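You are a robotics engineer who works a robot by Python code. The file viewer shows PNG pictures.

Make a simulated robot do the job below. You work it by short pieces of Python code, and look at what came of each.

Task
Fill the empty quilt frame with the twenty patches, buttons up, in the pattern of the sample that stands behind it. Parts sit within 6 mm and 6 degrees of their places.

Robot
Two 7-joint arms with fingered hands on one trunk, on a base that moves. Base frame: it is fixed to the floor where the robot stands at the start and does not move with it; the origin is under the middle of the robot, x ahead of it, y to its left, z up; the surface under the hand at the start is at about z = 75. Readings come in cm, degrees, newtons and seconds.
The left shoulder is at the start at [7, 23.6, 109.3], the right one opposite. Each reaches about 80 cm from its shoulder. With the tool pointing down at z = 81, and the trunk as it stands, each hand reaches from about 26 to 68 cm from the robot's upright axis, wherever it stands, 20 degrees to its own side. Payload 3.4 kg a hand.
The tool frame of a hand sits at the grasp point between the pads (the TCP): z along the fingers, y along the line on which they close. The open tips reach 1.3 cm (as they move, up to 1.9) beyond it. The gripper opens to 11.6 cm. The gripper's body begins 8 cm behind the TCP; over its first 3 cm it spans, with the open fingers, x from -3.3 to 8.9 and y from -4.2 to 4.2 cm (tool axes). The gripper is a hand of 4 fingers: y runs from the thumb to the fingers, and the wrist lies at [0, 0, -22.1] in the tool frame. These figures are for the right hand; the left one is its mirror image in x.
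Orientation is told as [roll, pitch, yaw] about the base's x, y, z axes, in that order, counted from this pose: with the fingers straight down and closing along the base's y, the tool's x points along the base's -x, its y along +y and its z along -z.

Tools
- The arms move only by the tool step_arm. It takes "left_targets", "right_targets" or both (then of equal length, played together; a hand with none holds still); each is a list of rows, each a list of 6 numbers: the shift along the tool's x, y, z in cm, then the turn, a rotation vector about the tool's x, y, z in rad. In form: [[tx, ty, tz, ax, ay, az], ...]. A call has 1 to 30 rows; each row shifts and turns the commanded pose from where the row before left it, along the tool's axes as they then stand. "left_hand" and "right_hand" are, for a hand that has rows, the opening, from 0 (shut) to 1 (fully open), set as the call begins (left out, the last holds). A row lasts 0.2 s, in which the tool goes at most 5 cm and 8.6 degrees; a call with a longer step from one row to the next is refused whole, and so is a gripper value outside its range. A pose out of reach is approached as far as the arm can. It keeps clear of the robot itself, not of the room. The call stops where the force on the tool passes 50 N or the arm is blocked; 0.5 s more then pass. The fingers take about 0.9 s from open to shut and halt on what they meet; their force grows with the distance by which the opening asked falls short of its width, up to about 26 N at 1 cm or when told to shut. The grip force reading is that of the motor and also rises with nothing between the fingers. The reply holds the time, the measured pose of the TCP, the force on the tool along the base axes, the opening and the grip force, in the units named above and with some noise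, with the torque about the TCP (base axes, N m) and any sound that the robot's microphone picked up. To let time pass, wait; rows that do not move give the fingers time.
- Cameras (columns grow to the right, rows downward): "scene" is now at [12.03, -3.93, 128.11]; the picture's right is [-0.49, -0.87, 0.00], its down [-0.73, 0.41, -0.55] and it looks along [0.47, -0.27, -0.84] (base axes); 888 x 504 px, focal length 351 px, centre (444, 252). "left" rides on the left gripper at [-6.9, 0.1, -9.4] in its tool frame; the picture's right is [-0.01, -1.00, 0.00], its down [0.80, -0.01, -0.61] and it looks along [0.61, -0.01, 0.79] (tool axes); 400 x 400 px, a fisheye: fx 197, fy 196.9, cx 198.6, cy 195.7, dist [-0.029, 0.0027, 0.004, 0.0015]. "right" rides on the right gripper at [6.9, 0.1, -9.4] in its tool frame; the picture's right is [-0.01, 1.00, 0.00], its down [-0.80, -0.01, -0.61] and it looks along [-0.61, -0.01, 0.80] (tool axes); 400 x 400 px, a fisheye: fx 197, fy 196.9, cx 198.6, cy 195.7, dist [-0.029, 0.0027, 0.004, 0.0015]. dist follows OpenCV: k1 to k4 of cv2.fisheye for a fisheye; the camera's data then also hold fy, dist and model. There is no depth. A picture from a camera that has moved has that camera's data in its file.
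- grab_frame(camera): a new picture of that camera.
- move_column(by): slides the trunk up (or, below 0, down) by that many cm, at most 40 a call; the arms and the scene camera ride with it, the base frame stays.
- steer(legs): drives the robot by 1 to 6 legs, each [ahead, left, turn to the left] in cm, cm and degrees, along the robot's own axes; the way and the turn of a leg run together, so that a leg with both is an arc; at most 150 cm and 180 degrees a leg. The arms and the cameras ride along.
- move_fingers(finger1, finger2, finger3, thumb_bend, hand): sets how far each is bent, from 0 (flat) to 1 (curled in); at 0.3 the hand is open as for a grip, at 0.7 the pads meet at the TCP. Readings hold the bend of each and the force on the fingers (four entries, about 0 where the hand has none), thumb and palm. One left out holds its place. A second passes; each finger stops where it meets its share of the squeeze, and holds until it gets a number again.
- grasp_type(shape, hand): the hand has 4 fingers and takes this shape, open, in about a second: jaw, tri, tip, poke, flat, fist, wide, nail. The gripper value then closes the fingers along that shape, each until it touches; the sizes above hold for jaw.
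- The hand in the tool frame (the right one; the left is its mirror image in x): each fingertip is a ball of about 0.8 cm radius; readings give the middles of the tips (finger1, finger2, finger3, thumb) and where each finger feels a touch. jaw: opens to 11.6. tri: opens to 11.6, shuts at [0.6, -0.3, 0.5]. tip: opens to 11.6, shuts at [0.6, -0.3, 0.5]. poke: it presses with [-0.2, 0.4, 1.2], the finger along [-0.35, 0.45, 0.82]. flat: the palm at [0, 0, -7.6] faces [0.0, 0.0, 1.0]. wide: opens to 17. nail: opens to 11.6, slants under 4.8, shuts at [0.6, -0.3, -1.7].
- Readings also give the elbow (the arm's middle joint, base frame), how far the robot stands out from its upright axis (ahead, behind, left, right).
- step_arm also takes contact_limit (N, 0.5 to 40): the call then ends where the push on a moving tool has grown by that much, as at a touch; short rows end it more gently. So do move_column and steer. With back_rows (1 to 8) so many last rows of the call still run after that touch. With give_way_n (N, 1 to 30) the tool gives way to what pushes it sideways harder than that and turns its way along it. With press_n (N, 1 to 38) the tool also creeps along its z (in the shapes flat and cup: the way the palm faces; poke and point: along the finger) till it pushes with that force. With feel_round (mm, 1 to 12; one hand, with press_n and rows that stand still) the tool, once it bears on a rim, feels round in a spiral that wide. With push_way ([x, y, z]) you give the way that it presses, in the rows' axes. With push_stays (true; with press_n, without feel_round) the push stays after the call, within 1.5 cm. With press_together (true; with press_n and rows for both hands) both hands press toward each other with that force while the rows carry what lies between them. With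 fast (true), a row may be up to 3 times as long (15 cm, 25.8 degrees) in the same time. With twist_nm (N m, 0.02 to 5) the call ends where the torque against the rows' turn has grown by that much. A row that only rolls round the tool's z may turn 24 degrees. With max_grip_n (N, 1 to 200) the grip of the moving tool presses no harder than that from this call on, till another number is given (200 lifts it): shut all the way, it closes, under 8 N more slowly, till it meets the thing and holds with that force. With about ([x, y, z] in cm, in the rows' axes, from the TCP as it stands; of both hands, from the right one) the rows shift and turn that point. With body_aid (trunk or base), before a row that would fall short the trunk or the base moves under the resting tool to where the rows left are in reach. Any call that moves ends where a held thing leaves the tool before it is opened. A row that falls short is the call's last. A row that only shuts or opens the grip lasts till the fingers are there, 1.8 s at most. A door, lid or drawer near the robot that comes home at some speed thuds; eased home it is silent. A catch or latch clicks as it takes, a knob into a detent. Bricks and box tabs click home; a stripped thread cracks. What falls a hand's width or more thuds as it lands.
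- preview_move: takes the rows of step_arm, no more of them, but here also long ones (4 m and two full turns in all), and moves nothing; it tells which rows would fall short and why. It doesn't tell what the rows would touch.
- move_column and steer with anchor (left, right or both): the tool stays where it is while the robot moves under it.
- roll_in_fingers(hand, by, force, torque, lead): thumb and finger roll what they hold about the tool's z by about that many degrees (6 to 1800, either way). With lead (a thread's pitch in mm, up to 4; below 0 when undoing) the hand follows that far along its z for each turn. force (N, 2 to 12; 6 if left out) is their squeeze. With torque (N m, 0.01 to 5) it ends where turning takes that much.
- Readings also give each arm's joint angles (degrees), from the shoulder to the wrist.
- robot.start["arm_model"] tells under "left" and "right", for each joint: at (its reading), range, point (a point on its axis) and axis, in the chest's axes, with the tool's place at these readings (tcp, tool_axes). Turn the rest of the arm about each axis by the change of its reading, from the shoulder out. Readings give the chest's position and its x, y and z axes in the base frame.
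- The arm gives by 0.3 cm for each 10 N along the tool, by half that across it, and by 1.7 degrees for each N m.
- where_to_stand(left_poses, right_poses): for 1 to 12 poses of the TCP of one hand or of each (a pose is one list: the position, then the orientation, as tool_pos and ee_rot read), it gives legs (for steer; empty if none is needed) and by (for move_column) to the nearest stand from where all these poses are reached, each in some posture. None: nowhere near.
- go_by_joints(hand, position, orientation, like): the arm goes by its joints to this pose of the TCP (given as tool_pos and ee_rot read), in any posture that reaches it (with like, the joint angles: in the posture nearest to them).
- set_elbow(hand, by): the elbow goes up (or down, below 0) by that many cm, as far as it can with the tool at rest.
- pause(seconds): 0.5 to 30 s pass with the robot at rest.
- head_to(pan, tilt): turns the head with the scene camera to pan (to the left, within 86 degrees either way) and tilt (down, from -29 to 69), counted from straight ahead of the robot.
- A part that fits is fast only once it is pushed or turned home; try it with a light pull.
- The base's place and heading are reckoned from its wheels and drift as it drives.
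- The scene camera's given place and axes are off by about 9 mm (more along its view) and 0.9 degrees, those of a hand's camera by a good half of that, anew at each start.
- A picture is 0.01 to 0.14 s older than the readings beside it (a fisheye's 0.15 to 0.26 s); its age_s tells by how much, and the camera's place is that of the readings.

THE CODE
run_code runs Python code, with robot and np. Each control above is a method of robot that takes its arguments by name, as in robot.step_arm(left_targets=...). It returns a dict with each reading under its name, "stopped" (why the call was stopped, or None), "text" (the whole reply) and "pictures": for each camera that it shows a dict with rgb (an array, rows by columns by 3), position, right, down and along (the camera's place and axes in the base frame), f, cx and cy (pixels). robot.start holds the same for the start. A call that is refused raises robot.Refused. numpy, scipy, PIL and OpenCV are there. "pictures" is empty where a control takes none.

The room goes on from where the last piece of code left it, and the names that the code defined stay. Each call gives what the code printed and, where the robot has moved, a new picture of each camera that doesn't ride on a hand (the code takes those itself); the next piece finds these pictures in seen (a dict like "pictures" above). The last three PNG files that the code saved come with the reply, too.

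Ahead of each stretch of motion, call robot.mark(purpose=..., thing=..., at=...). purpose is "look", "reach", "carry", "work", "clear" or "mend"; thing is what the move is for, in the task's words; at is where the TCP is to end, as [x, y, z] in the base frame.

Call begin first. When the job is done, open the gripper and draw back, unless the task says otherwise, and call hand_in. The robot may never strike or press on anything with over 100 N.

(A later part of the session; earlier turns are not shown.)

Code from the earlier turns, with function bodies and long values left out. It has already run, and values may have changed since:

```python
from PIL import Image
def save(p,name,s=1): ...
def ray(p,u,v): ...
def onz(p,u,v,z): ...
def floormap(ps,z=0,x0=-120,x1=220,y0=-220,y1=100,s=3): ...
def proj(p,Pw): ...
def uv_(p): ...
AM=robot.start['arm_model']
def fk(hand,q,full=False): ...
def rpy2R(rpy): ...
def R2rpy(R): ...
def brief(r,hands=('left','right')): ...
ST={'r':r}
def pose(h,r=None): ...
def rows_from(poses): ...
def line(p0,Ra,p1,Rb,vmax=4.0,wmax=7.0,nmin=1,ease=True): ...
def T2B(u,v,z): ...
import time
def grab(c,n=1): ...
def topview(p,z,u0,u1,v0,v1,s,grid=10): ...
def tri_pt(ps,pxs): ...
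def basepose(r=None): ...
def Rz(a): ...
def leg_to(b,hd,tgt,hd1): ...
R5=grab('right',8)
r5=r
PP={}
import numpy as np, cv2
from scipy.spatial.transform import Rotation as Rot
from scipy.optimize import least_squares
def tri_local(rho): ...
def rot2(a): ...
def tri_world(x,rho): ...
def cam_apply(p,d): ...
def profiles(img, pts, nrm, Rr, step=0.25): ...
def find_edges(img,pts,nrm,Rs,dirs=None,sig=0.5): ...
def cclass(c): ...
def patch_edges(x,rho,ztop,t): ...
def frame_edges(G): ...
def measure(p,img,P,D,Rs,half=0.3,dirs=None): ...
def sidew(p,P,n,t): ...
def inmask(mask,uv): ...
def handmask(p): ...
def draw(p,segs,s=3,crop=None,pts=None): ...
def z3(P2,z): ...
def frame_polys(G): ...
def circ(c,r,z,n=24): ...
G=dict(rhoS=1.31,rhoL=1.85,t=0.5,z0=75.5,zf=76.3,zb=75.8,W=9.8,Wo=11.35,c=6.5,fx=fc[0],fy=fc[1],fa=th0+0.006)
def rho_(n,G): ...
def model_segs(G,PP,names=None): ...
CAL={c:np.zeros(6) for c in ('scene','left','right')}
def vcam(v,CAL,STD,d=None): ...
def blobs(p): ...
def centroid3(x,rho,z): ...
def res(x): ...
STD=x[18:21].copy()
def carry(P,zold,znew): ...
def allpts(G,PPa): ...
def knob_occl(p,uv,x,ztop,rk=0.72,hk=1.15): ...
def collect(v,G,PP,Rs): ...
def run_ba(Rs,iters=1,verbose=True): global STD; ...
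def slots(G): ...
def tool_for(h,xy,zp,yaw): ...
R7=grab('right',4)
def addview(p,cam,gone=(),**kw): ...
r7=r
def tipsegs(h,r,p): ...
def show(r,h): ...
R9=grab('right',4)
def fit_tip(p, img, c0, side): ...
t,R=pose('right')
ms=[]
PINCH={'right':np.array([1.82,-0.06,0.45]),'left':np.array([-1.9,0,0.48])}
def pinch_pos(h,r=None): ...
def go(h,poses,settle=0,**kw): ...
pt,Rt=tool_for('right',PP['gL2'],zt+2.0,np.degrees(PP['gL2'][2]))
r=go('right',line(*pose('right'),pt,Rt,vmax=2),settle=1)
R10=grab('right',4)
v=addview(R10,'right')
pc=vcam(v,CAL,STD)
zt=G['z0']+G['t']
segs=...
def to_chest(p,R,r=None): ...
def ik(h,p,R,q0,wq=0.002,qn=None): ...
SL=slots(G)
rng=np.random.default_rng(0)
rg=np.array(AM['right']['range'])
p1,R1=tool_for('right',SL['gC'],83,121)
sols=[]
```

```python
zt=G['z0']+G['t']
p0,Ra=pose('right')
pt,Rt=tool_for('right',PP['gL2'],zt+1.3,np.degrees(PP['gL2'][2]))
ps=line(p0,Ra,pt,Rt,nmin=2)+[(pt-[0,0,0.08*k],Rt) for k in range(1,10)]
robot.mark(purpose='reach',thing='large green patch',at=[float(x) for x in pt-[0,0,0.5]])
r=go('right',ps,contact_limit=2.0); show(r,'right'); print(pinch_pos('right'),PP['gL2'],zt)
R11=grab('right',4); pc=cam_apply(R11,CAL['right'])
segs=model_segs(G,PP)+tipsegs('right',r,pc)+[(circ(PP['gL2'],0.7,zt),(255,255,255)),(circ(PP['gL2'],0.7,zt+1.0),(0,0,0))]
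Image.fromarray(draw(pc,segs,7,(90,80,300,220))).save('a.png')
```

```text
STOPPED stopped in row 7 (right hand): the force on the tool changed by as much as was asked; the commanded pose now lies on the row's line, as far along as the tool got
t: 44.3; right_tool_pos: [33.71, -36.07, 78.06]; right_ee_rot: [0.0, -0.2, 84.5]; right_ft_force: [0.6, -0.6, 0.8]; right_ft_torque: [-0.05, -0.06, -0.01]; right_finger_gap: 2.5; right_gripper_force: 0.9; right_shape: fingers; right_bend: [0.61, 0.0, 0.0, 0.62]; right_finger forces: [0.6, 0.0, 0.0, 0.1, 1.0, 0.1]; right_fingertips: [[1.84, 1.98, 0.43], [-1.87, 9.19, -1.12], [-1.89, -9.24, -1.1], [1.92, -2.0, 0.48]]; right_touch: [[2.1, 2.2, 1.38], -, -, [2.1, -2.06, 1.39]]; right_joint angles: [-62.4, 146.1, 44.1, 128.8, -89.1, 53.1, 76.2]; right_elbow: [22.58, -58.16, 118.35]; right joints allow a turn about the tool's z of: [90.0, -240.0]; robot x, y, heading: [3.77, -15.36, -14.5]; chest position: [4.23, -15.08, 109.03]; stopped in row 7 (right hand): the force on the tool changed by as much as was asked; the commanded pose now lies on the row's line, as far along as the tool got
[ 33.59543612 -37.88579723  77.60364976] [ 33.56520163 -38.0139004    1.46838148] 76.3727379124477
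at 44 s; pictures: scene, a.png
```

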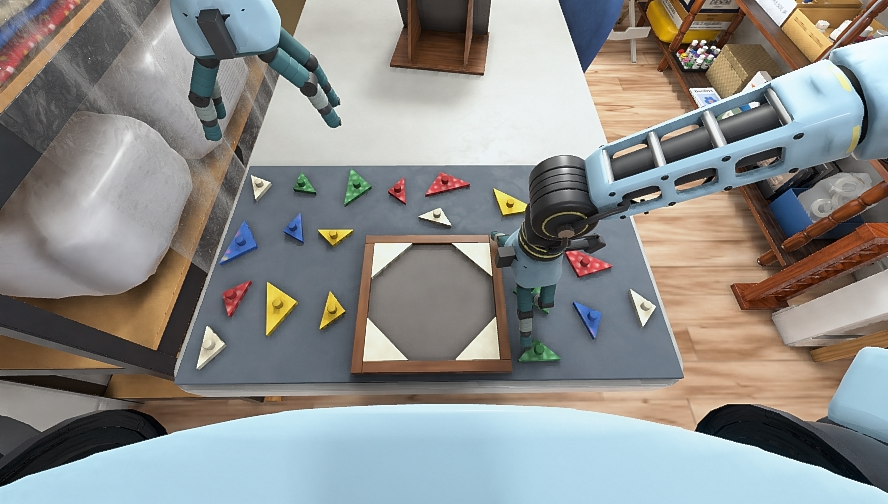

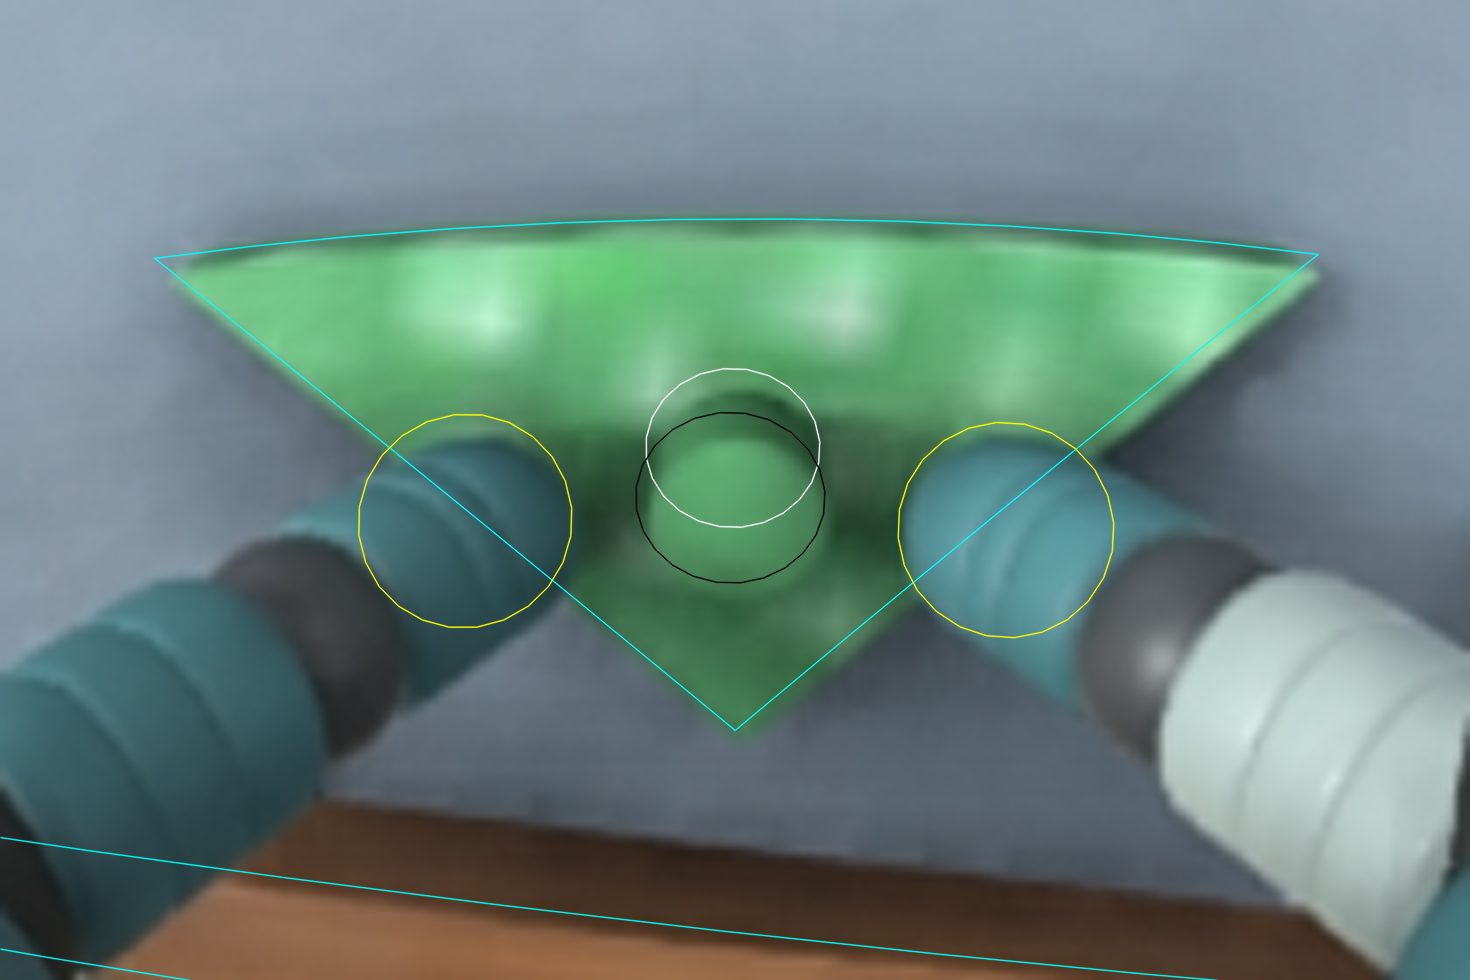

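```python
r11=r
p0,Ra=pose('right')
robot.mark(purpose='reach',thing='large green patch',at=[float(x) for x in p0])
r=go('right',[(p0,Ra),(p0+Ra@np.array([0.08,0,-0.05]),Ra)],max_grip_n=12)
show(r,'right')
r=ST['r']=robot.move_fingers(finger1=0.7,thumb_bend=0.7,hand='right'); show(r,'right')
R12=grab('right',4); pc=cam_apply(R12,CAL['right'])
segs=model_segs(G,PP)+tipsegs('right',r,pc)
Image.fromarray(draw(pc,segs,7,(90,80,300,220))).save('a.png')
```

```text
STOPPED stopped in row 1 (right hand): the held thing left the tool; the commanded pose is now the measured one
t: 45.3; right_tool_pos: [33.66, -36.11, 78.07]; right_ee_rot: [0.1, -0.2, 84.5]; right_ft_force: [-0.5, -0.5, -0.4]; right_ft_torque: [0.0, -0.02, -0.01]; right_finger_gap: 2.63; right_gripper_force: 0.1; right_shape: fingers; right_bend: [0.61, 0.0, 0.0, 0.62]; right_finger forces: [0.0, 0.1, 0.0, 0.0, 0.2, 0.0]; right_fingertips: [[1.92, 2.07, 0.44], [-1.87, 9.19, -1.12], [-1.89, -9.24, -1.1], [1.92, -2.0, 0.48]]; right_joint angles: [-62.3, 145.9, 44.0, 128.9, -89.0, 53.0, 76.1]; right_elbow: [22.83, -58.38, 118.33]; right joints allow a turn about the tool's z of: [90.0, -240.0]; robot x, y, heading: [3.77, -15.35, -14.5]; chest position: [4.24, -15.07, 109.03]; stopped in row 1 (right hand): the held thing left the tool; the commanded pose is now the measured one
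t: 46.7; right_tool_pos: [33.72, -36.09, 78.24]; right_ee_rot: [0.1, -0.1, 84.6]; right_ft_force: [1.2, 0.9, 3.0]; right_mean force: [1.33, -0.15, 3.33]; right_ft_torque: [-0.07, 0.08, 0.02]; right_finger_gap: 0.94; right_gripper_force: 8.2; right_shape: fingers; right_bend: [0.64, 0.0, 0.0, 0.7]; right_finger forces: [9.8, 0.0, 0.0, 0.0, 6.7, 0.0]; right_fingertips: [[1.85, 1.56, 0.59], [-1.87, 9.19, -1.12], [-1.89, -9.24, -1.1], [1.91, -0.92, 0.56]]; right_touch: [[2.09, 1.3, 1.02], -, -, [1.88, -0.33, 0.45]]; right_joint angles: [-62.1, 146.0, 44.2, 128.9, -88.7, 53.3, 75.9]; right_elbow: [22.56, -58.22, 118.46]; robot x, y, heading: [3.77, -15.35, -14.5]; chest position: [4.24, -15.05, 109.02]
at 47 s; pictures: scene, a.png
```

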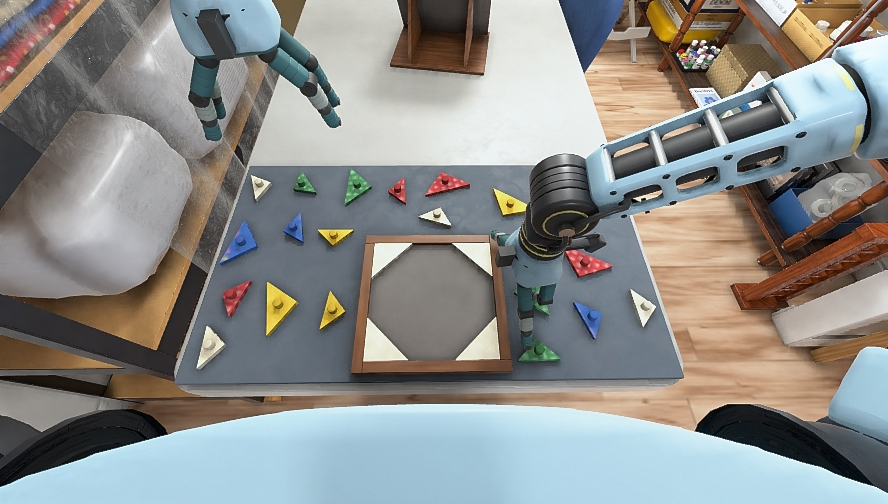

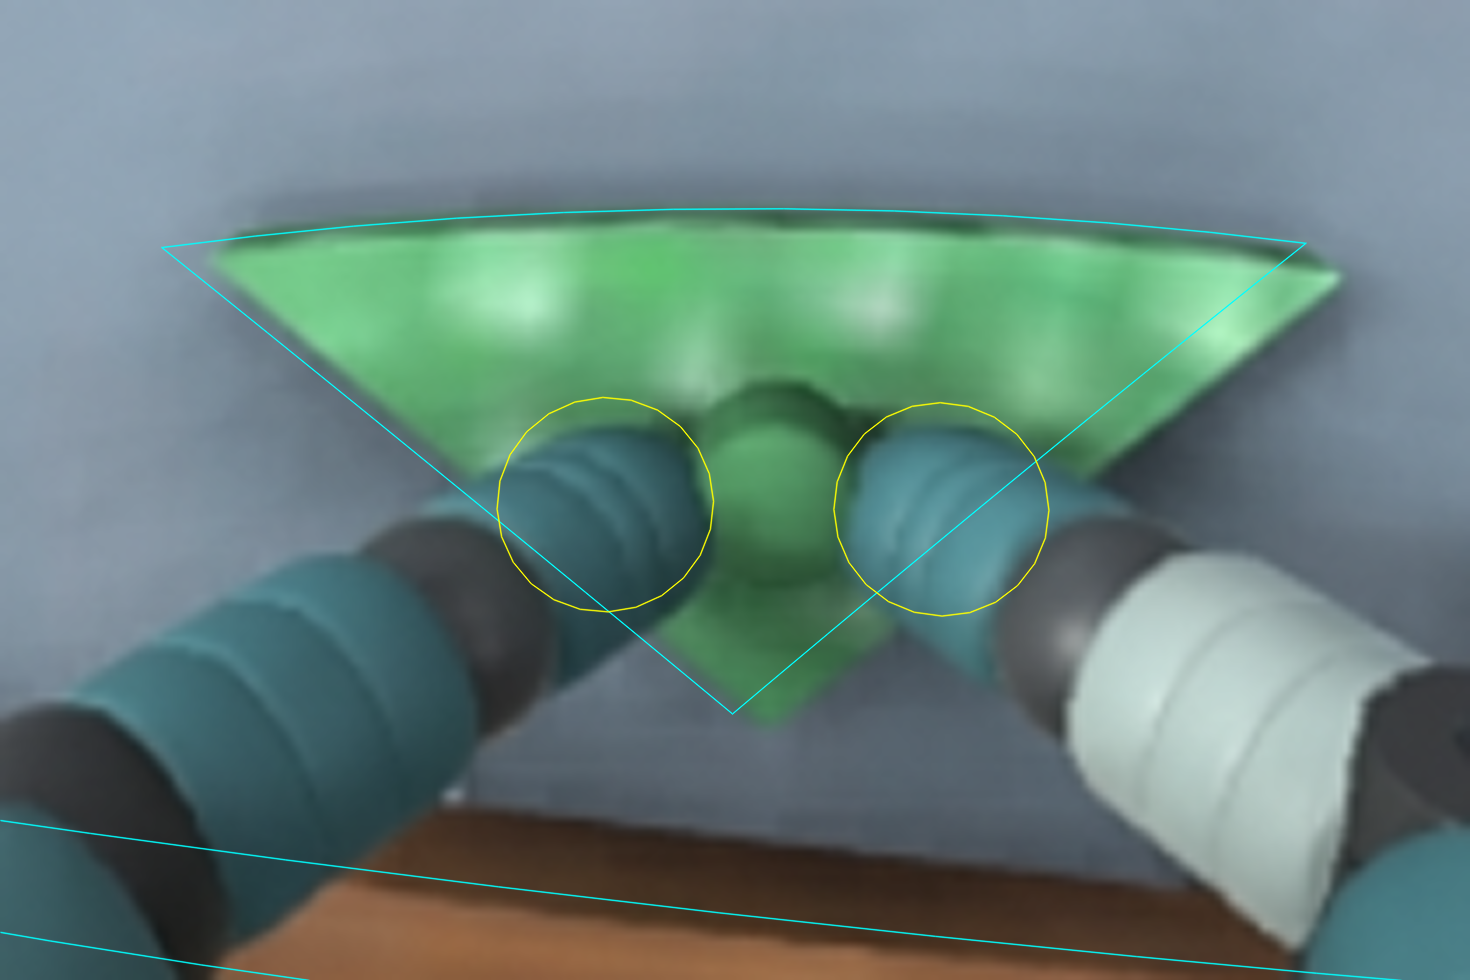

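```python
r12=r
p0,Ra=pose('right')
robot.mark(purpose='carry',thing='large green patch',at=[float(x) for x in p0+[0,0,12]])
ps=[(p0+[0,0,z],Ra) for z in (0,0.4,1.2,2.8,5,7.5,9.8,11.3,12)]
r=go('right',ps,settle=1); show(r,'right')
R13=grab('right',4); pc=cam_apply(R13,CAL['right'])
Image.fromarray(draw(pc,tipsegs('right',r,pc),7,(90,80,300,220))).save('a.png')
Image.fromarray(draw(pc,model_segs(G,PP),3)).save('b.png')
```

```text
t: 49.0; right_tool_pos: [33.46, -36.32, 90.03]; right_ee_rot: [0.0, -0.2, 84.5]; right_ft_force: [-0.3, 0.2, 0.6]; right_ft_torque: [0.01, -0.02, 0.01]; right_finger_gap: 0.98; right_gripper_force: 4.7; right_shape: fingers; right_bend: [0.64, 0.0, 0.0, 0.69]; right_finger forces: [4.5, 0.0, 0.1, 0.1, 5.2, 0.0]; right_fingertips: [[1.8, 1.57, 0.68], [-1.87, 9.19, -1.12], [-1.89, -9.24, -1.1], [1.91, -0.87, 0.48]]; right_touch: [[1.96, 1.09, 0.62], -, -, [1.99, -0.36, 0.7]]; right_joint angles: [-47.0, 137.9, 54.1, 132.0, -68.5, 67.2, 66.6]; right_elbow: [17.03, -59.98, 122.72]; right joints allow a turn about the tool's z of: [110.0, -240.0]; robot x, y, heading: [3.77, -15.35, -14.5]; chest position: [4.22, -15.08, 109.08]
at 49 s; pictures: scene, a.png, b.png
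```

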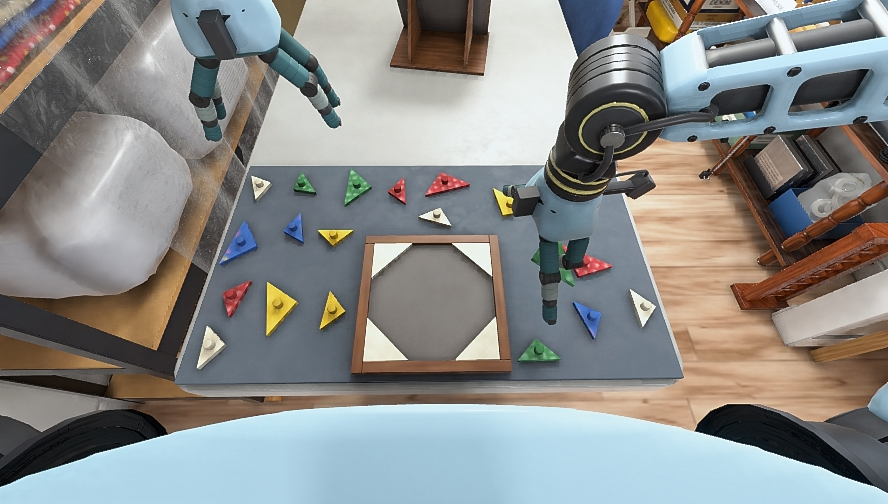

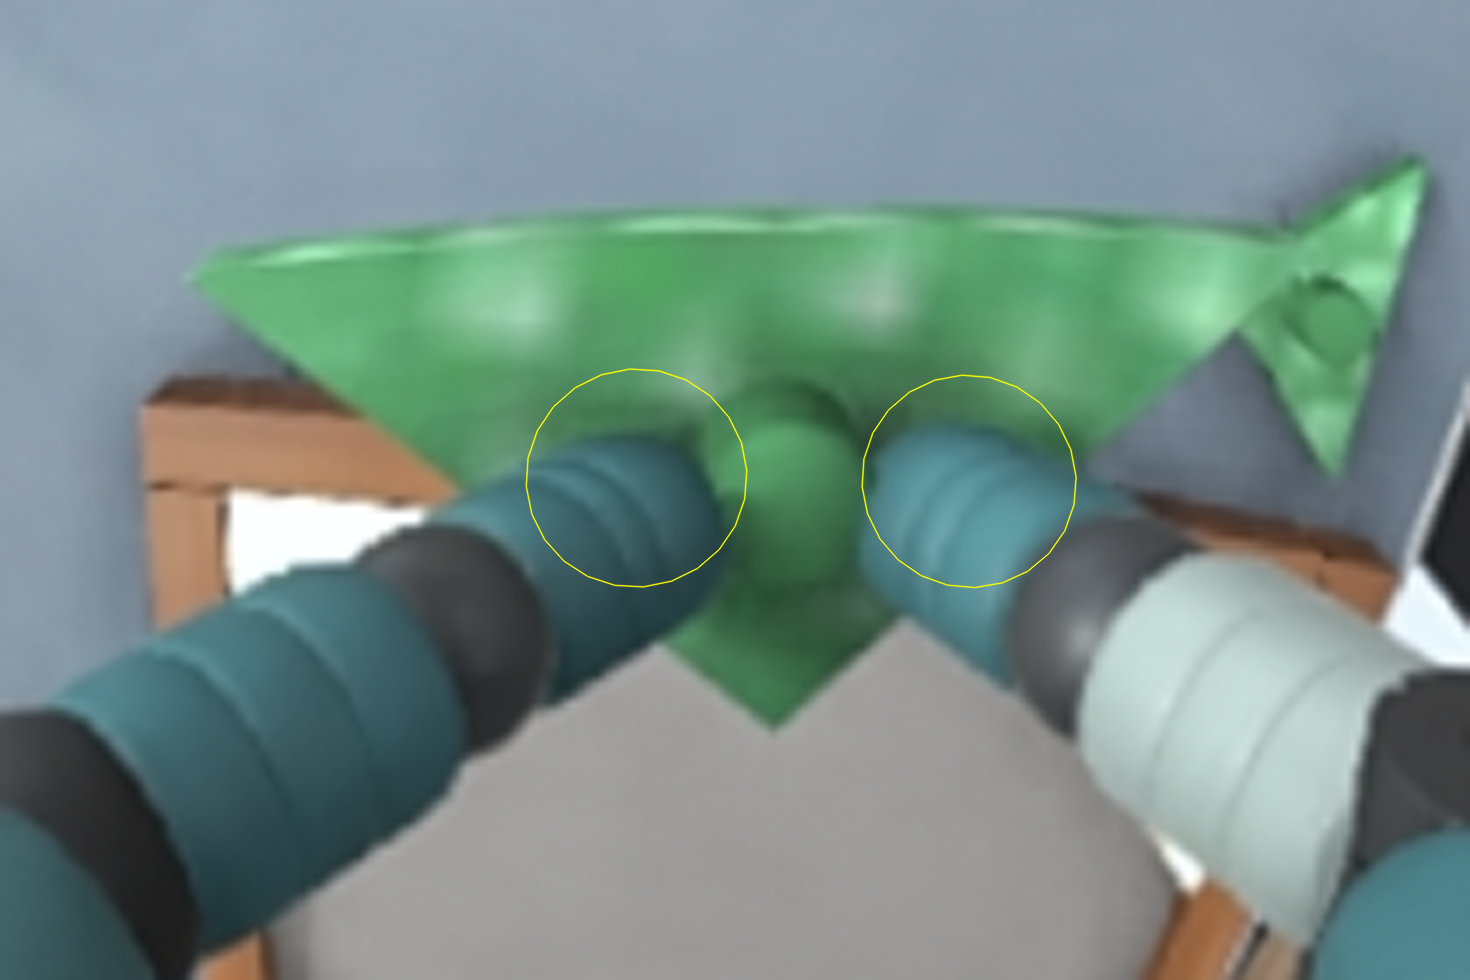

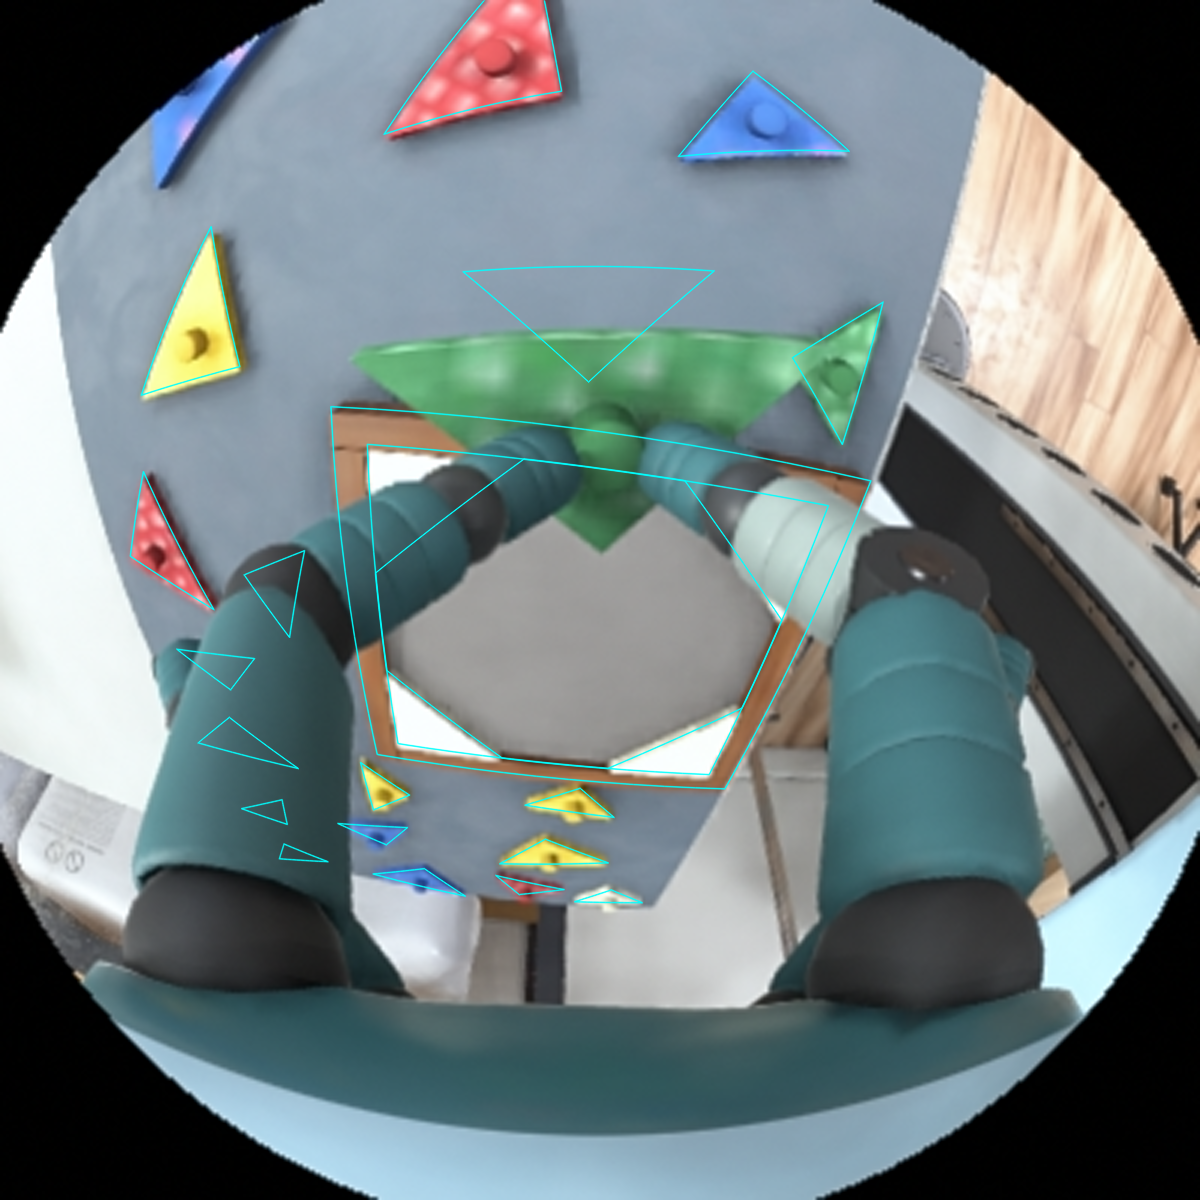

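```python
def camR(p):
    M=np.stack([p['right'],p['down'],p['along']],1); u,_,vt=np.linalg.svd(M); return u@vt
for nm,p,rr in (('7',R7,r7),('11',R11,r11),('12',R12,r12),('13',R13,r),('5',R5,r5)):
    t,R=pose('right',rr); print(nm,(R.T@(p['position']-t)).round(2),np.degrees(Rot.from_matrix(R.T@camR(p)).as_rotvec()).round(2))
p1,R1=tool_for('right',SL['gC'],88,120.8)
q0=np.array(r['right_joint angles'])
C=np.array(r['chest axes']).T; c=np.array(r['chest position'])
for like in ([112,25,-115,112,-75,70,40],[95,30,-95,112,-85,90,40]):
    q1,e=ik('right',p1,R1,like); print(q1.round(0),e)
    for s in np.linspace(0,1,9):
        p,R,pts,_=fk('right',q0+(q1-q0)*s,True); print(round(s,2),uv_(C@p+c),R2rpy(C@R).round(0),'elbow',uv_(C@pts[3]+c))
```

```text
7 [ 6.85 -0.07 -9.42] [-29.09 -29.32  87.09]
11 [ 6.92  0.09 -9.54] [-29.24 -29.46  87.  ]
12 [ 6.87  0.16 -9.58] [-29.17 -29.58  87.04]
13 [ 6.63 -0.06 -9.58] [-29.28 -29.53  87.02]
5 [ 6.93  0.23 -9.49] [-29.13 -29.42  86.8 ]
[ 115.   23. -111.  114.  -73.   72.   39.] 6.062076193945743e-05
0.0 [ 41.3 -26.8  90. ] [-0. -0. 84.] elbow [ 31.6 -53.7 122.8]
0.12 [ 46.1 -36.2  93.1] [-6. -3. 67.] elbow [ 24.  -59.  122.7]
0.25 [ 47.3 -41.5  94.2] [ -6. -14.  56.] elbow [ 18.3 -62.7 118.3]
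0.38 [ 48.  -40.9  93.4] [ -2. -26.  52.] elbow [ 16.7 -64.4 111.6]
0.5 [ 48.9 -34.8  92.8] [  2. -37.  58.] elbow [ 19.8 -63.8 105.6]
0.62 [ 48.4 -25.8  93.5] [  0. -43.  73.] elbow [ 26.2 -61.2 103. ]
0.75 [ 45.7 -17.6  93.6] [ -5. -38.  94.] elbow [ 33.1 -56.9 105. ]
0.88 [ 43.  -13.9  91.4] [ -5. -23. 111.] elbow [ 37.9 -51.4 111. ]
1.0 [ 44.3 -16.5  88.5] [ -0.  -0. 121.] elbow [ 38.7 -45.2 119.2]
[ 96.  26. -93. 114. -85.  88.  42.] 6.617685122678929e-05
0.0 [ 41.3 -26.8  90. ] [-0. -0. 84.] elbow [ 31.6 -53.7 122.8]
0.12 [ 45.9 -36.4  92.8] [-6. -1. 68.] elbow [ 24.6 -58.8 122.6]
0.25 [ 46.9 -42.6  93.6] [-6. -8. 57.] elbow [ 19.1 -62.5 118.6]
0.38 [ 47.  -43.6  92.1] [ -3. -17.  52.] elbow [ 16.9 -64.3 112.3]
0.5 [ 47.7 -39.4  90.4] [  1. -26.  56.] elbow [ 18.8 -64.1 106. ]
0.62 [ 48.1 -31.8  89.8] [  2. -32.  68.] elbow [ 24.  -61.8 101.9]
0.75 [ 47.  -23.6  90.1] [ -1. -30.  86.] elbow [ 30.8 -57.9 101.6]
0.88 [ 44.9 -17.8  89.8] [ -3. -19. 106.] elbow [ 36.8 -52.7 105.1]
1.0 [ 44.3 -16.5  88.5] [  0.  -0. 121.] elbow [ 40.2 -46.7 111.5]
at 49 s; pictures: none, as the robot has not moved
```

```python
p1,R1=tool_for('right',SL['gC'],86.5,120.8)
robot.mark(purpose='carry',thing='large green patch',at=[float(x) for x in p1])
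r=ST['r']=robot.go_by_joints(hand='right',position=[float(x) for x in p1],orientation=[0,0,120.8],like=[112,24,-108,114,-75,72,39]); show(r,'right'); print(p1)
R14=grab('right',4); pc=cam_apply(R14,CAL['right'])
t,R=pose('right'); print((R.T@(R14['position']-t)).round(2))
Image.fromarray(draw(pc,model_segs(G,PP),3)).save('b.png')
```

```text
Traceback (most recent call last):
  File "code31", line 4, in <module>
    r=ST['r']=robot.go_by_joints(hand='right',position=[float(x) for x in p1],orientation=[0,0,120.8],like=[112,24,-108,114,-75,72,39]); show(r,'right'); print(p1)
              ~~~~~~~~~~~~~~~~~~^^^^^^^^^^^^^^^^^^^^^^^^^^^^^^^^^^^^^^^^^^^^^^^^^^^^^^^^^^^^^^^^^^^^^^^^^^^^^^^^^^^^^^^^^^^^^^^^^^^^^^^
Refused: it found no way there; nothing moved
at 49 s; pictures: scene
```

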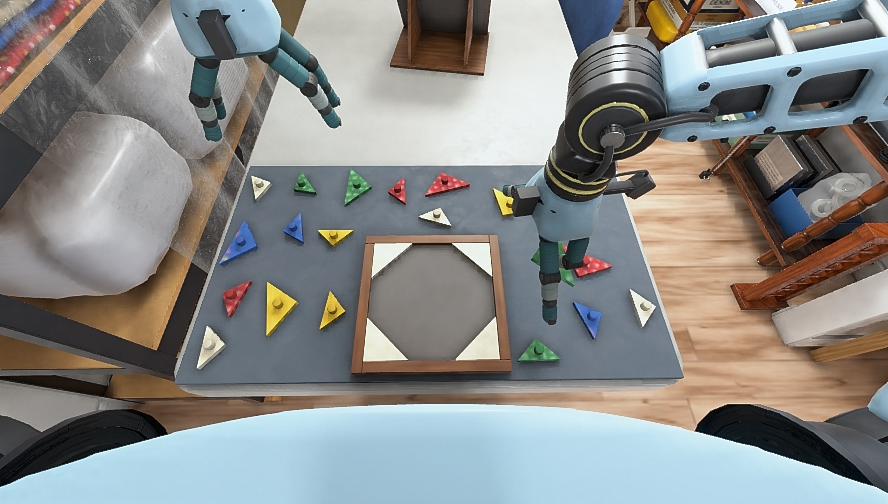

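```python
cands=[]
for (uu,vv,zz,yw) in [(44.3,-16.5,88,121),(44.3,-16.5,92,121),(47,-20,90,110),(50,-20,90,100),(44,-26,90,100),(52,-28,90,90),(41.3,-26.8,90,84)]:
    p1=T2B(uu,vv,zz); R1=rpy2R([0,0,yw])
    for j1 in (70,85,100,115,130):
        q1,e=ik('right',p1,R1,[j1,30,-j1,112,-80,80,45],wq=0.002)
        if e>0.1: continue
        P=[];tl=[]
        for s in np.linspace(0,1,21):
            p,R=fk('right',q0+(q1-q0)*s); P.append(C@p+c); tl.append(np.degrees(np.arccos(-(C@R)[2,2])))
        P=np.array(P); L=P[0]+(P[-1]-P[0])*np.linspace(0,1,21)[:,None]
        dseg=np.min(np.linalg.norm(P[:,None]-L[None],axis=2),axis=1).max()
        print((uu,vv,zz,yw),q1.round(0),'dev',np.linalg.norm(P-L,axis=1).max().round(1),dseg.round(1),'zmin',P[:,2].min().round(1),'tilt',round(max(tl)))
```

```text
code32:10: RuntimeWarning: invalid value encountered in arccos
  p,R=fk('right',q0+(q1-q0)*s); P.append(C@p+c); tl.append(np.degrees(np.arccos(-(C@R)[2,2])))
(44.3, -16.5, 88, 121) [ 83.  26. -82. 114. -94.  97.  42.] dev 22.5 19.1 zmin 87.5 tilt 27
(44.3, -16.5, 88, 121) [ 92.  26. -90. 114. -88.  90.  42.] dev 21.7 18.4 zmin 88.0 tilt 31
(44.3, -16.5, 88, 121) [102.  26. -99. 114. -82.  82.  42.] dev 20.9 17.8 zmin 88.0 tilt 36
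(44.3, -16.5, 88, 121) [ 111.   24. -108.  114.  -76.   74.   40.] dev 20.0 17.2 zmin 88.0 tilt 41
(44.3, -16.5, 88, 121) [ 119.   21. -115.  114.  -70.   68.   38.] dev 19.2 16.6 zmin 88.0 tilt 45
(44.3, -16.5, 92, 121) [ 87.  25. -78. 113. -88. 101.  43.] dev 22.2 19.0 zmin 90.0 tilt 28
(44.3, -16.5, 92, 121) [ 96.  26. -87. 113. -83.  93.  42.] dev 21.5 18.4 zmin 90.0 tilt 32
(44.3, -16.5, 92, 121) [106.  26. -96. 113. -77.  86.  41.] dev 20.7 17.8 zmin 90.0 tilt 37
(44.3, -16.5, 92, 121) [ 114.   25. -104.  113.  -71.   78.   39.] dev 19.9 17.3 zmin 90.0 tilt 41
(44.3, -16.5, 92, 121) [ 122.   22. -111.  113.  -65.   72.   36.] dev 19.1 16.8 zmin 90.0 tilt 46
(47, -20, 90, 110) [ 84.  31. -78. 113. -92. 100.  46.] dev 22.0 19.9 zmin 88.7 tilt 24
(47, -20, 90, 110) [ 94.  32. -89. 113. -86.  92.  46.] dev 21.2 19.4 zmin 89.9 tilt 28
(47, -20, 90, 110) [104.  32. -99. 113. -79.  84.  45.] dev 20.4 18.7 zmin 90.0 tilt 33
(47, -20, 90, 110) [ 114.   30. -109.  113.  -73.   77.   43.] dev 19.5 17.9 zmin 90.0 tilt 38
(47, -20, 90, 110) [ 122.   27. -117.  113.  -67.   70.   40.] dev 18.6 17.3 zmin 90.0 tilt 43
(50, -20, 90, 100) [ 85.  30. -79. 106. -92.  99.  51.] dev 23.2 21.3 zmin 88.2 tilt 25
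(50, -20, 90, 100) [ 94.  31. -89. 106. -86.  92.  51.] dev 22.2 20.6 zmin 89.4 tilt 29
(50, -20, 90, 100) [ 104.   30. -100.  106.  -79.   84.   50.] dev 21.3 19.8 zmin 90.0 tilt 34
(50, -20, 90, 100) [ 113.   28. -109.  106.  -72.   77.   48.] dev 20.3 19.0 zmin 90.0 tilt 39
(50, -20, 90, 100) [ 120.   25. -118.  106.  -66.   71.   45.] dev 19.3 18.2 zmin 90.0 tilt 44
(44, -26, 90, 100) [ 81.  45. -75. 125. -90. 101.  54.] dev 19.0 18.9 zmin 89.3 tilt 17
(44, -26, 90, 100) [ 93.  47. -87. 125. -85.  93.  54.] dev 18.5 18.4 zmin 90.0 tilt 21
(44, -26, 90, 100) [ 106.   46. -100.  125.  -80.   85.   53.] dev 18.0 17.9 zmin 90.0 tilt 26
(44, -26, 90, 100) [ 118.   44. -112.  125.  -75.   77.   51.] dev 17.2 17.2 zmin 90.0 tilt 32
(44, -26, 90, 100) [ 128.   40. -123.  125.  -69.   69.   49.] dev 16.5 16.5 zmin 90.0 tilt 37
(52, -28, 90, 90) [ 82.  43. -76. 108. -93. 100.  50.] dev 21.4 20.9 zmin 88.4 tilt 18
(52, -28, 90, 90) [ 93.  44. -88. 108. -87.  93.  50.] dev 20.7 20.2 zmin 89.0 tilt 22
(52, -28, 90, 90) [ 105.   43. -101.  108.  -80.   85.   49.] dev 19.8 19.2 zmin 89.5 tilt 27
(52, -28, 90, 90) [ 115.   41. -114.  108.  -74.   78.   47.] dev 18.9 18.3 zmin 89.6 tilt 33
(52, -28, 90, 90) [ 124.   37. -124.  108.  -67.   72.   45.] dev 17.9 17.2 zmin 89.5 tilt 38
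(41.3, -26.8, 90, 84) [ 80.  49. -73. 132. -89. 101.  74.] dev 17.9 17.9 zmin 89.5 tilt 15
(41.3, -26.8, 90, 84) [ 93.  50. -87. 132. -85.  93.  73.] dev 17.6 17.5 zmin 90.0 tilt 20
(41.3, -26.8, 90, 84) [ 107.   50. -101.  132.  -80.   85.   72.] dev 17.1 17.1 zmin 90.0 tilt 25
(41.3, -26.8, 90, 84) [ 121.   47. -114.  132.  -75.   76.   70.] dev 16.5 16.5 zmin 90.0 tilt 31
(41.3, -26.8, 90, 84) [ 132.   42. -125.  132.  -69.   68.   67.] dev 15.8 15.7 zmin 90.0 tilt 37
at 49 s; pictures: none, as the robot has not moved
```

```python
for (uu,vv,zz,yw),like in [((44.3,-18,88,115),[125,23,-122,115,-66,64,40]),((44,-22,89,108),[122,33,-117,120,-70,70,46]),((44,-26,90,100),[120,43,-114,125,-74,75,51]),((41.3,-26.8,90,84),[118,48,-112,132,-76,78,70])]:
    p1=T2B(uu,vv,zz)
    robot.mark(purpose='carry',thing='large green patch',at=[float(x) for x in p1])
    try:
        r=ST['r']=robot.go_by_joints(hand='right',position=[float(x) for x in p1],orientation=[0,0,yw],like=like); print('went',uu,vv,zz,yw); break
    except robot.Refused as e: print(e)
show(r,'right'); print(p1)
R14=grab('right',4); pc=cam_apply(R14,CAL['right'])
t,R=pose('right'); print((R.T@(R14['position']-t)).round(2))
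Image.fromarray(draw(pc,model_segs(G,PP),3)).save('b.png')
```

```text
it found no way there; nothing moved
it found no way there; nothing moved
it found no way there; nothing moved
it found no way there; nothing moved
t: 49.0; right_tool_pos: [33.46, -36.32, 90.03]; right_ee_rot: [0.0, -0.2, 84.5]; right_ft_force: [-0.3, 0.2, 0.6]; right_ft_torque: [0.01, -0.02, 0.01]; right_finger_gap: 0.98; right_gripper_force: 4.7; right_shape: fingers; right_bend: [0.64, 0.0, 0.0, 0.69]; right_finger forces: [4.5, 0.0, 0.1, 0.1, 5.2, 0.0]; right_fingertips: [[1.8, 1.57, 0.68], [-1.87, 9.19, -1.12], [-1.89, -9.24, -1.1], [1.91, -0.87, 0.48]]; right_touch: [[1.96, 1.09, 0.62], -, -, [1.99, -0.36, 0.7]]; right_joint angles: [-47.0, 137.9, 54.1, 132.0, -68.5, 67.2, 66.6]; right_elbow: [17.03, -59.98, 122.72]; right joints allow a turn about the tool's z of: [110.0, -240.0]; robot x, y, heading: [3.77, -15.35, -14.5]; chest position: [4.22, -15.08, 109.08]
[ 33.33759558 -36.22892106  90.        ]
[ 6.63 -0.06 -9.58]
at 49 s; pictures: scene, b.png
```

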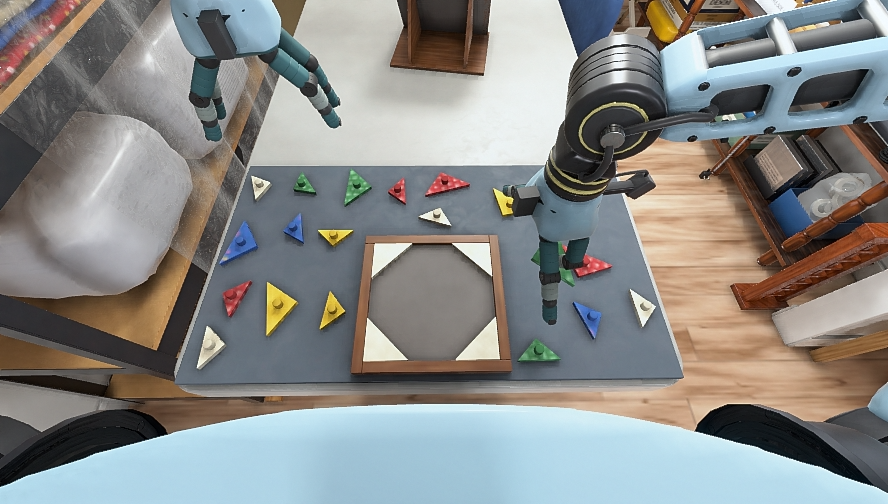

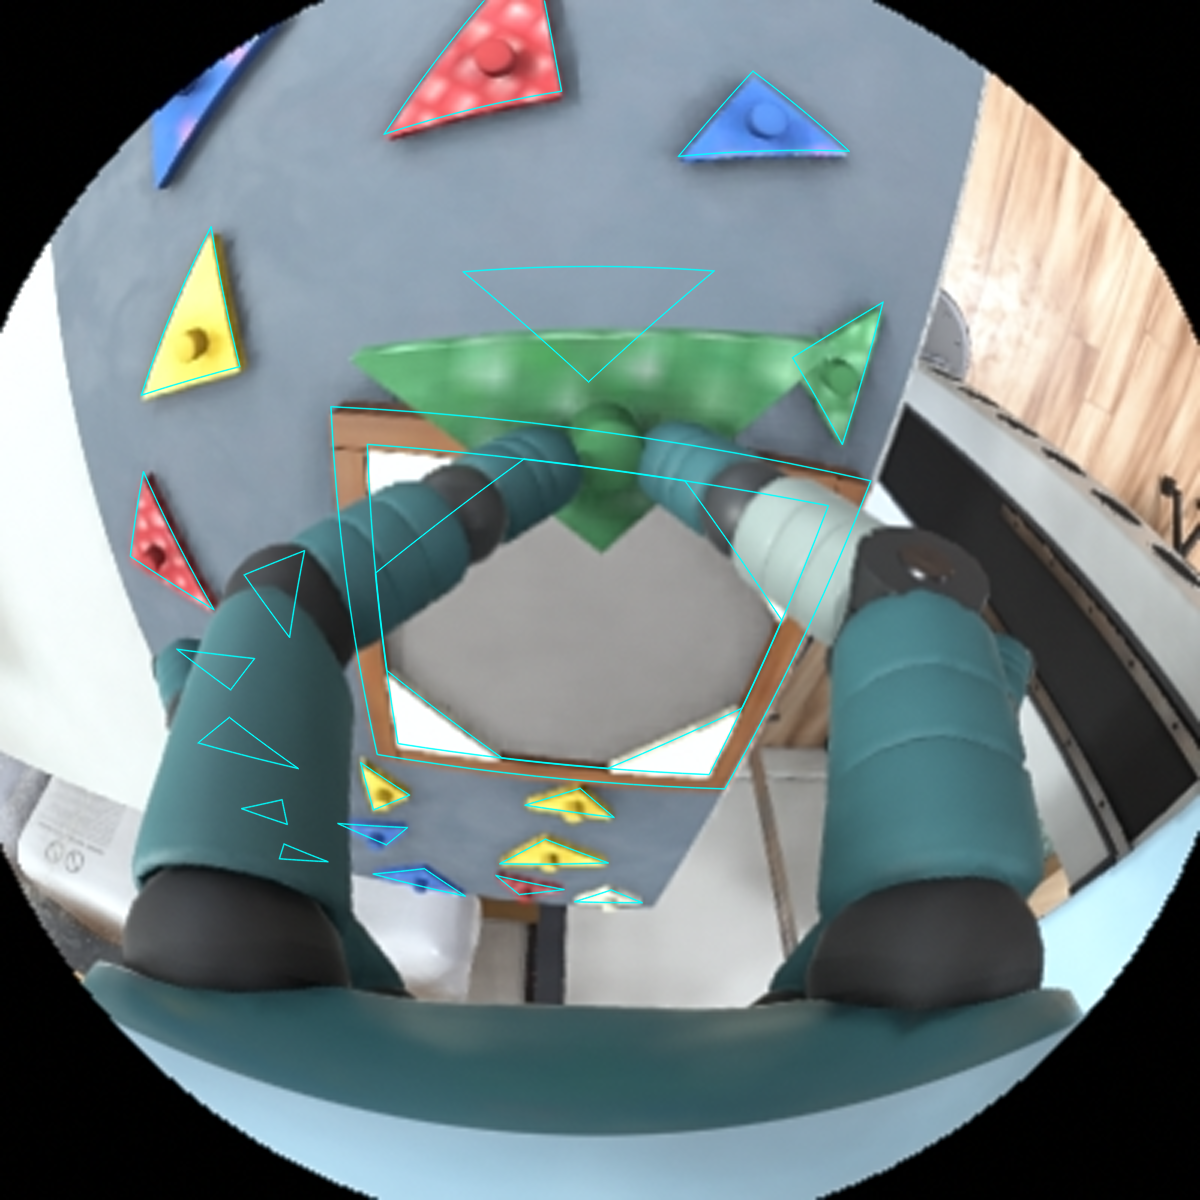

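```python
done=False
for (uu,vv,zz,yw) in [(44.3,-16.5,88,121),(46,-18,92,110)]:
    p1=T2B(uu,vv,zz)
    robot.mark(purpose='carry',thing='large green patch',at=[float(x) for x in p1])
    t0=time.time()
    try:
        r=ST['r']=robot.go_by_joints(hand='right',position=[float(x) for x in p1],orientation=[0,0,yw]); print('went',uu,vv,zz,yw); done=True; break
    except robot.Refused as e: print(e,time.time()-t0)
if done:
    show(r,'right'); print(p1)
    R14=grab('right',4); pc=cam_apply(R14,CAL['right'])
    Image.fromarray(draw(pc,model_segs(G,PP),3)).save('b.png')
```

```text
it found no way there; nothing moved 3.254438877105713
it found no way there; nothing moved 2.8646888732910156
at 49 s; pictures: scene
```

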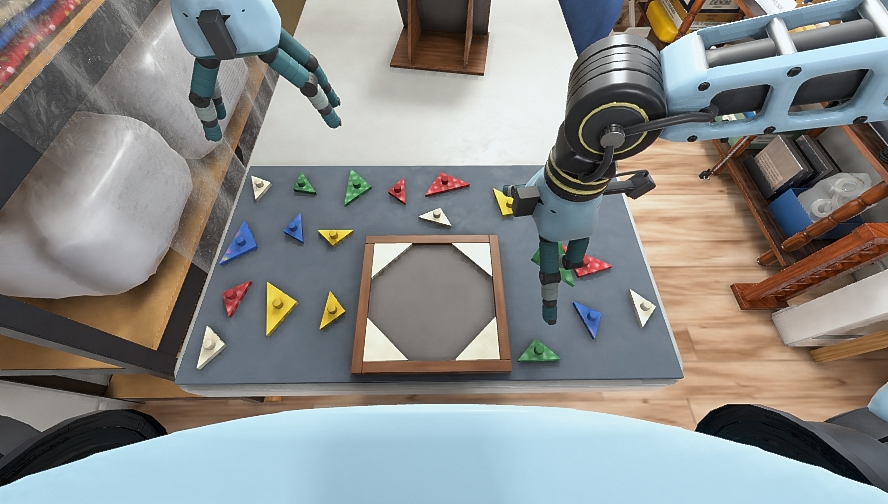

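```python
def swing(qa,qb,h='right'):
    P=[];Wp=[];tl=[]
    for s in np.linspace(0,1,21):
        p,R,pts,_=fk(h,qa+(qb-qa)*s,True); P.append(C@p+c); Wp.append(C@pts[5]+c); tl.append(np.degrees(np.arccos(np.clip(-(C@R)[2,2],-1,1))))
    P=np.array(P);Wp=np.array(Wp); f=lambda P:np.linalg.norm(P-(P[0]+(P[-1]-P[0])*np.linspace(0,1,21)[:,None]),axis=1).max().round(1)
    return f(P),f(Wp),P[:,2].min().round(1),round(max(tl)),uv_(P[10])
q1,e=ik('right',T2B(41.3,-26.8,90),rpy2R([0,0,84]),[100,48,-100,132,-76,85,70]); print('here',swing(q0,q1))
for (uu,vv,zz) in [(40,-36,91),(40,-40,91),(37,-40,91),(38,-43,91)]:
    p1=T2B(uu,vv,zz); R1=rpy2R([0,0,84])
    for la in ([-30,125,40,130,-55,70,60],[-55,110,60,130,-70,85,60]):
        qa,e=ik('right',p1,R1,la)
        for lb in ([60,75,-60,130,-90,100,60],[100,70,-95,130,-85,90,60]):
            qb,e2=ik('right',p1,R1,lb); print((uu,vv,zz),qa.round(0),qb.round(0),round(e+e2,2),swing(qa,qb))
```

```text
here (np.float64(17.2), np.float64(20.4), np.float64(90.0), 24, array([ 44. , -40.8,  91.9]))
(40, -36, 91) [-27. 120.  33. 139. -70.  72.  52.] [ 66.  70. -56. 139. -87. 104.  58.] 0.0 (np.float64(6.5), np.float64(8.0), np.float64(90.6), 6, array([ 39.4, -42.1,  91.2]))
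(40, -36, 91) [-27. 120.  33. 139. -70.  72.  52.] [102.  73. -93. 139. -81.  93.  57.] 0.0 (np.float64(6.4), np.float64(9.1), np.float64(90.8), 12, array([ 39.8, -41.1,  91.3]))
(40, -36, 91) [-53. 109.  61. 139. -78.  86.  56.] [ 66.  70. -56. 139. -87. 104.  58.] 0.0 (np.float64(7.1), np.float64(7.6), np.float64(90.5), 5, array([ 39.3, -42.7,  90.9]))
(40, -36, 91) [-53. 109.  61. 139. -78.  86.  56.] [102.  73. -93. 139. -81.  93.  57.] 0.0 (np.float64(6.4), np.float64(7.8), np.float64(90.7), 9, array([ 39.6, -41.2,  90.9]))
(40, -40, 91) [-22. 106.  29. 138. -76.  82.  46.] [ 64.  80. -54. 138. -85. 100.  49.] 0.0 (np.float64(3.3), np.float64(4.1), np.float64(90.7), 3, array([ 39.4, -43. ,  90.9]))
(40, -40, 91) [-22. 106.  29. 138. -76.  82.  46.] [102.  82. -93. 138. -82.  94.  48.] 0.0 (np.float64(3.3), np.float64(4.8), np.float64(90.6), 6, array([ 39.4, -42.6,  90.8]))
(40, -40, 91) [-52.  99.  60. 138. -80.  91.  48.] [ 64.  80. -54. 138. -85. 100.  49.] 0.0 (np.float64(3.5), np.float64(3.7), np.float64(90.7), 2, array([ 39.3, -43.3,  90.9]))
(40, -40, 91) [-52.  99.  60. 138. -80.  91.  48.] [102.  82. -93. 138. -82.  94.  48.] 0.0 (np.float64(3.1), np.float64(3.8), np.float64(90.7), 5, array([ 39.4, -42.5,  90.8]))
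(37, -40, 91) [-23.  97.  32. 144. -78.  90.  49.] [ 65.  85. -54. 144. -82.  98.  50.] 0.56 (np.float64(1.3), np.float64(1.7), np.float64(90.9), 2, array([ 36.9, -41.2,  91. ]))
(37, -40, 91) [-23.  97.  32. 144. -78.  90.  49.] [101.  86. -91. 144. -81.  95.  50.] 0.56 (np.float64(1.3), np.float64(2.0), np.float64(90.9), 3, array([ 36.9, -41. ,  90.9]))
(37, -40, 91) [-50.  94.  60. 144. -80.  93.  49.] [ 65.  85. -54. 144. -82.  98.  50.] 0.56 (np.float64(1.4), np.float64(1.6), np.float64(90.9), 1, array([ 36.9, -41.4,  91. ]))
(37, -40, 91) [-50.  94.  60. 144. -80.  93.  49.] [101.  86. -91. 144. -81.  95.  50.] 0.56 (np.float64(1.3), np.float64(1.6), np.float64(90.9), 2, array([ 37. , -41. ,  90.9]))
(38, -43, 91) [  8. 123.  -6. 142. -66.  67.  34.] [ 65.  91. -56. 142. -82.  95.  42.] 0.0 (np.float64(2.0), np.float64(3.0), np.float64(90.8), 3, array([ 37.3, -44.7,  91.1]))
(38, -43, 91) [  8. 123.  -6. 142. -66.  67.  34.] [102.  91. -93. 142. -82.  96.  42.] 0.0 (np.float64(2.8), np.float64(4.9), np.float64(90.6), 7, array([ 37. , -45.1,  90.9]))
(38, -43, 91) [ 10. 113.  -6. 142. -72.  75.  37.] [ 65.  91. -56. 142. -82.  95.  42.] 0.01 (np.float64(1.3), np.float64(2.0), np.float64(90.9), 2, array([ 37.5, -44.2,  91. ]))
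(38, -43, 91) [ 10. 113.  -6. 142. -72.  75.  37.] [102.  91. -93. 142. -82.  96.  42.] 0.01 (np.float64(1.9), np.float64(3.4), np.float64(90.7), 5, array([ 37.3, -44.5,  90.8]))
at 49 s; pictures: none, as the robot has not moved
```

```python
p1=T2B(40,-39,91); R1=rpy2R([0,0,84])
qb,e2=ik('right',p1,R1,[90,78,-82,138,-83,96,50]); print(qb.round(0),swing(q0,qb))
robot.mark(purpose='carry',thing='large green patch',at=[float(x) for x in p1])
try:
    r=ST['r']=robot.go_by_joints(hand='right',position=[float(x) for x in p1],orientation=[0,0,84],like=[float(x) for x in qb]); show(r,'right')
except robot.Refused as e: print(e)
```

```text
[ 91.  80. -81. 139. -83.  96.  51.] (np.float64(15.5), np.float64(13.9), np.float64(90.0), 10, array([ 41.2, -47.3,  93.4]))
t: 52.6; right_tool_pos: [29.16, -47.89, 90.95]; right_ee_rot: [0.2, -0.3, 83.9]; right_ft_force: [-0.1, 0.8, -0.1]; right_ft_torque: [0.02, 0.0, -0.01]; right_finger_gap: 0.94; right_gripper_force: 4.5; right_shape: fingers; right_bend: [0.64, 0.0, 0.0, 0.69]; right_finger forces: [4.3, 0.1, 0.1, 0.0, 4.7, 0.0]; right_fingertips: [[1.98, 1.69, 0.75], [-1.87, 9.19, -1.12], [-1.89, -9.24, -1.1], [1.91, -0.87, 0.48]]; right_touch: [[1.95, 1.13, 0.62], -, -, [2.06, -0.21, 0.52]]; right_joint angles: [84.3, 79.6, -75.4, 138.8, -83.6, 96.5, 50.9]; right_elbow: [5.77, -66.68, 109.73]; robot x, y, heading: [3.77, -15.36, -14.5]; chest position: [4.02, -15.08, 109.26]
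at 53 s; pictures: scene
```

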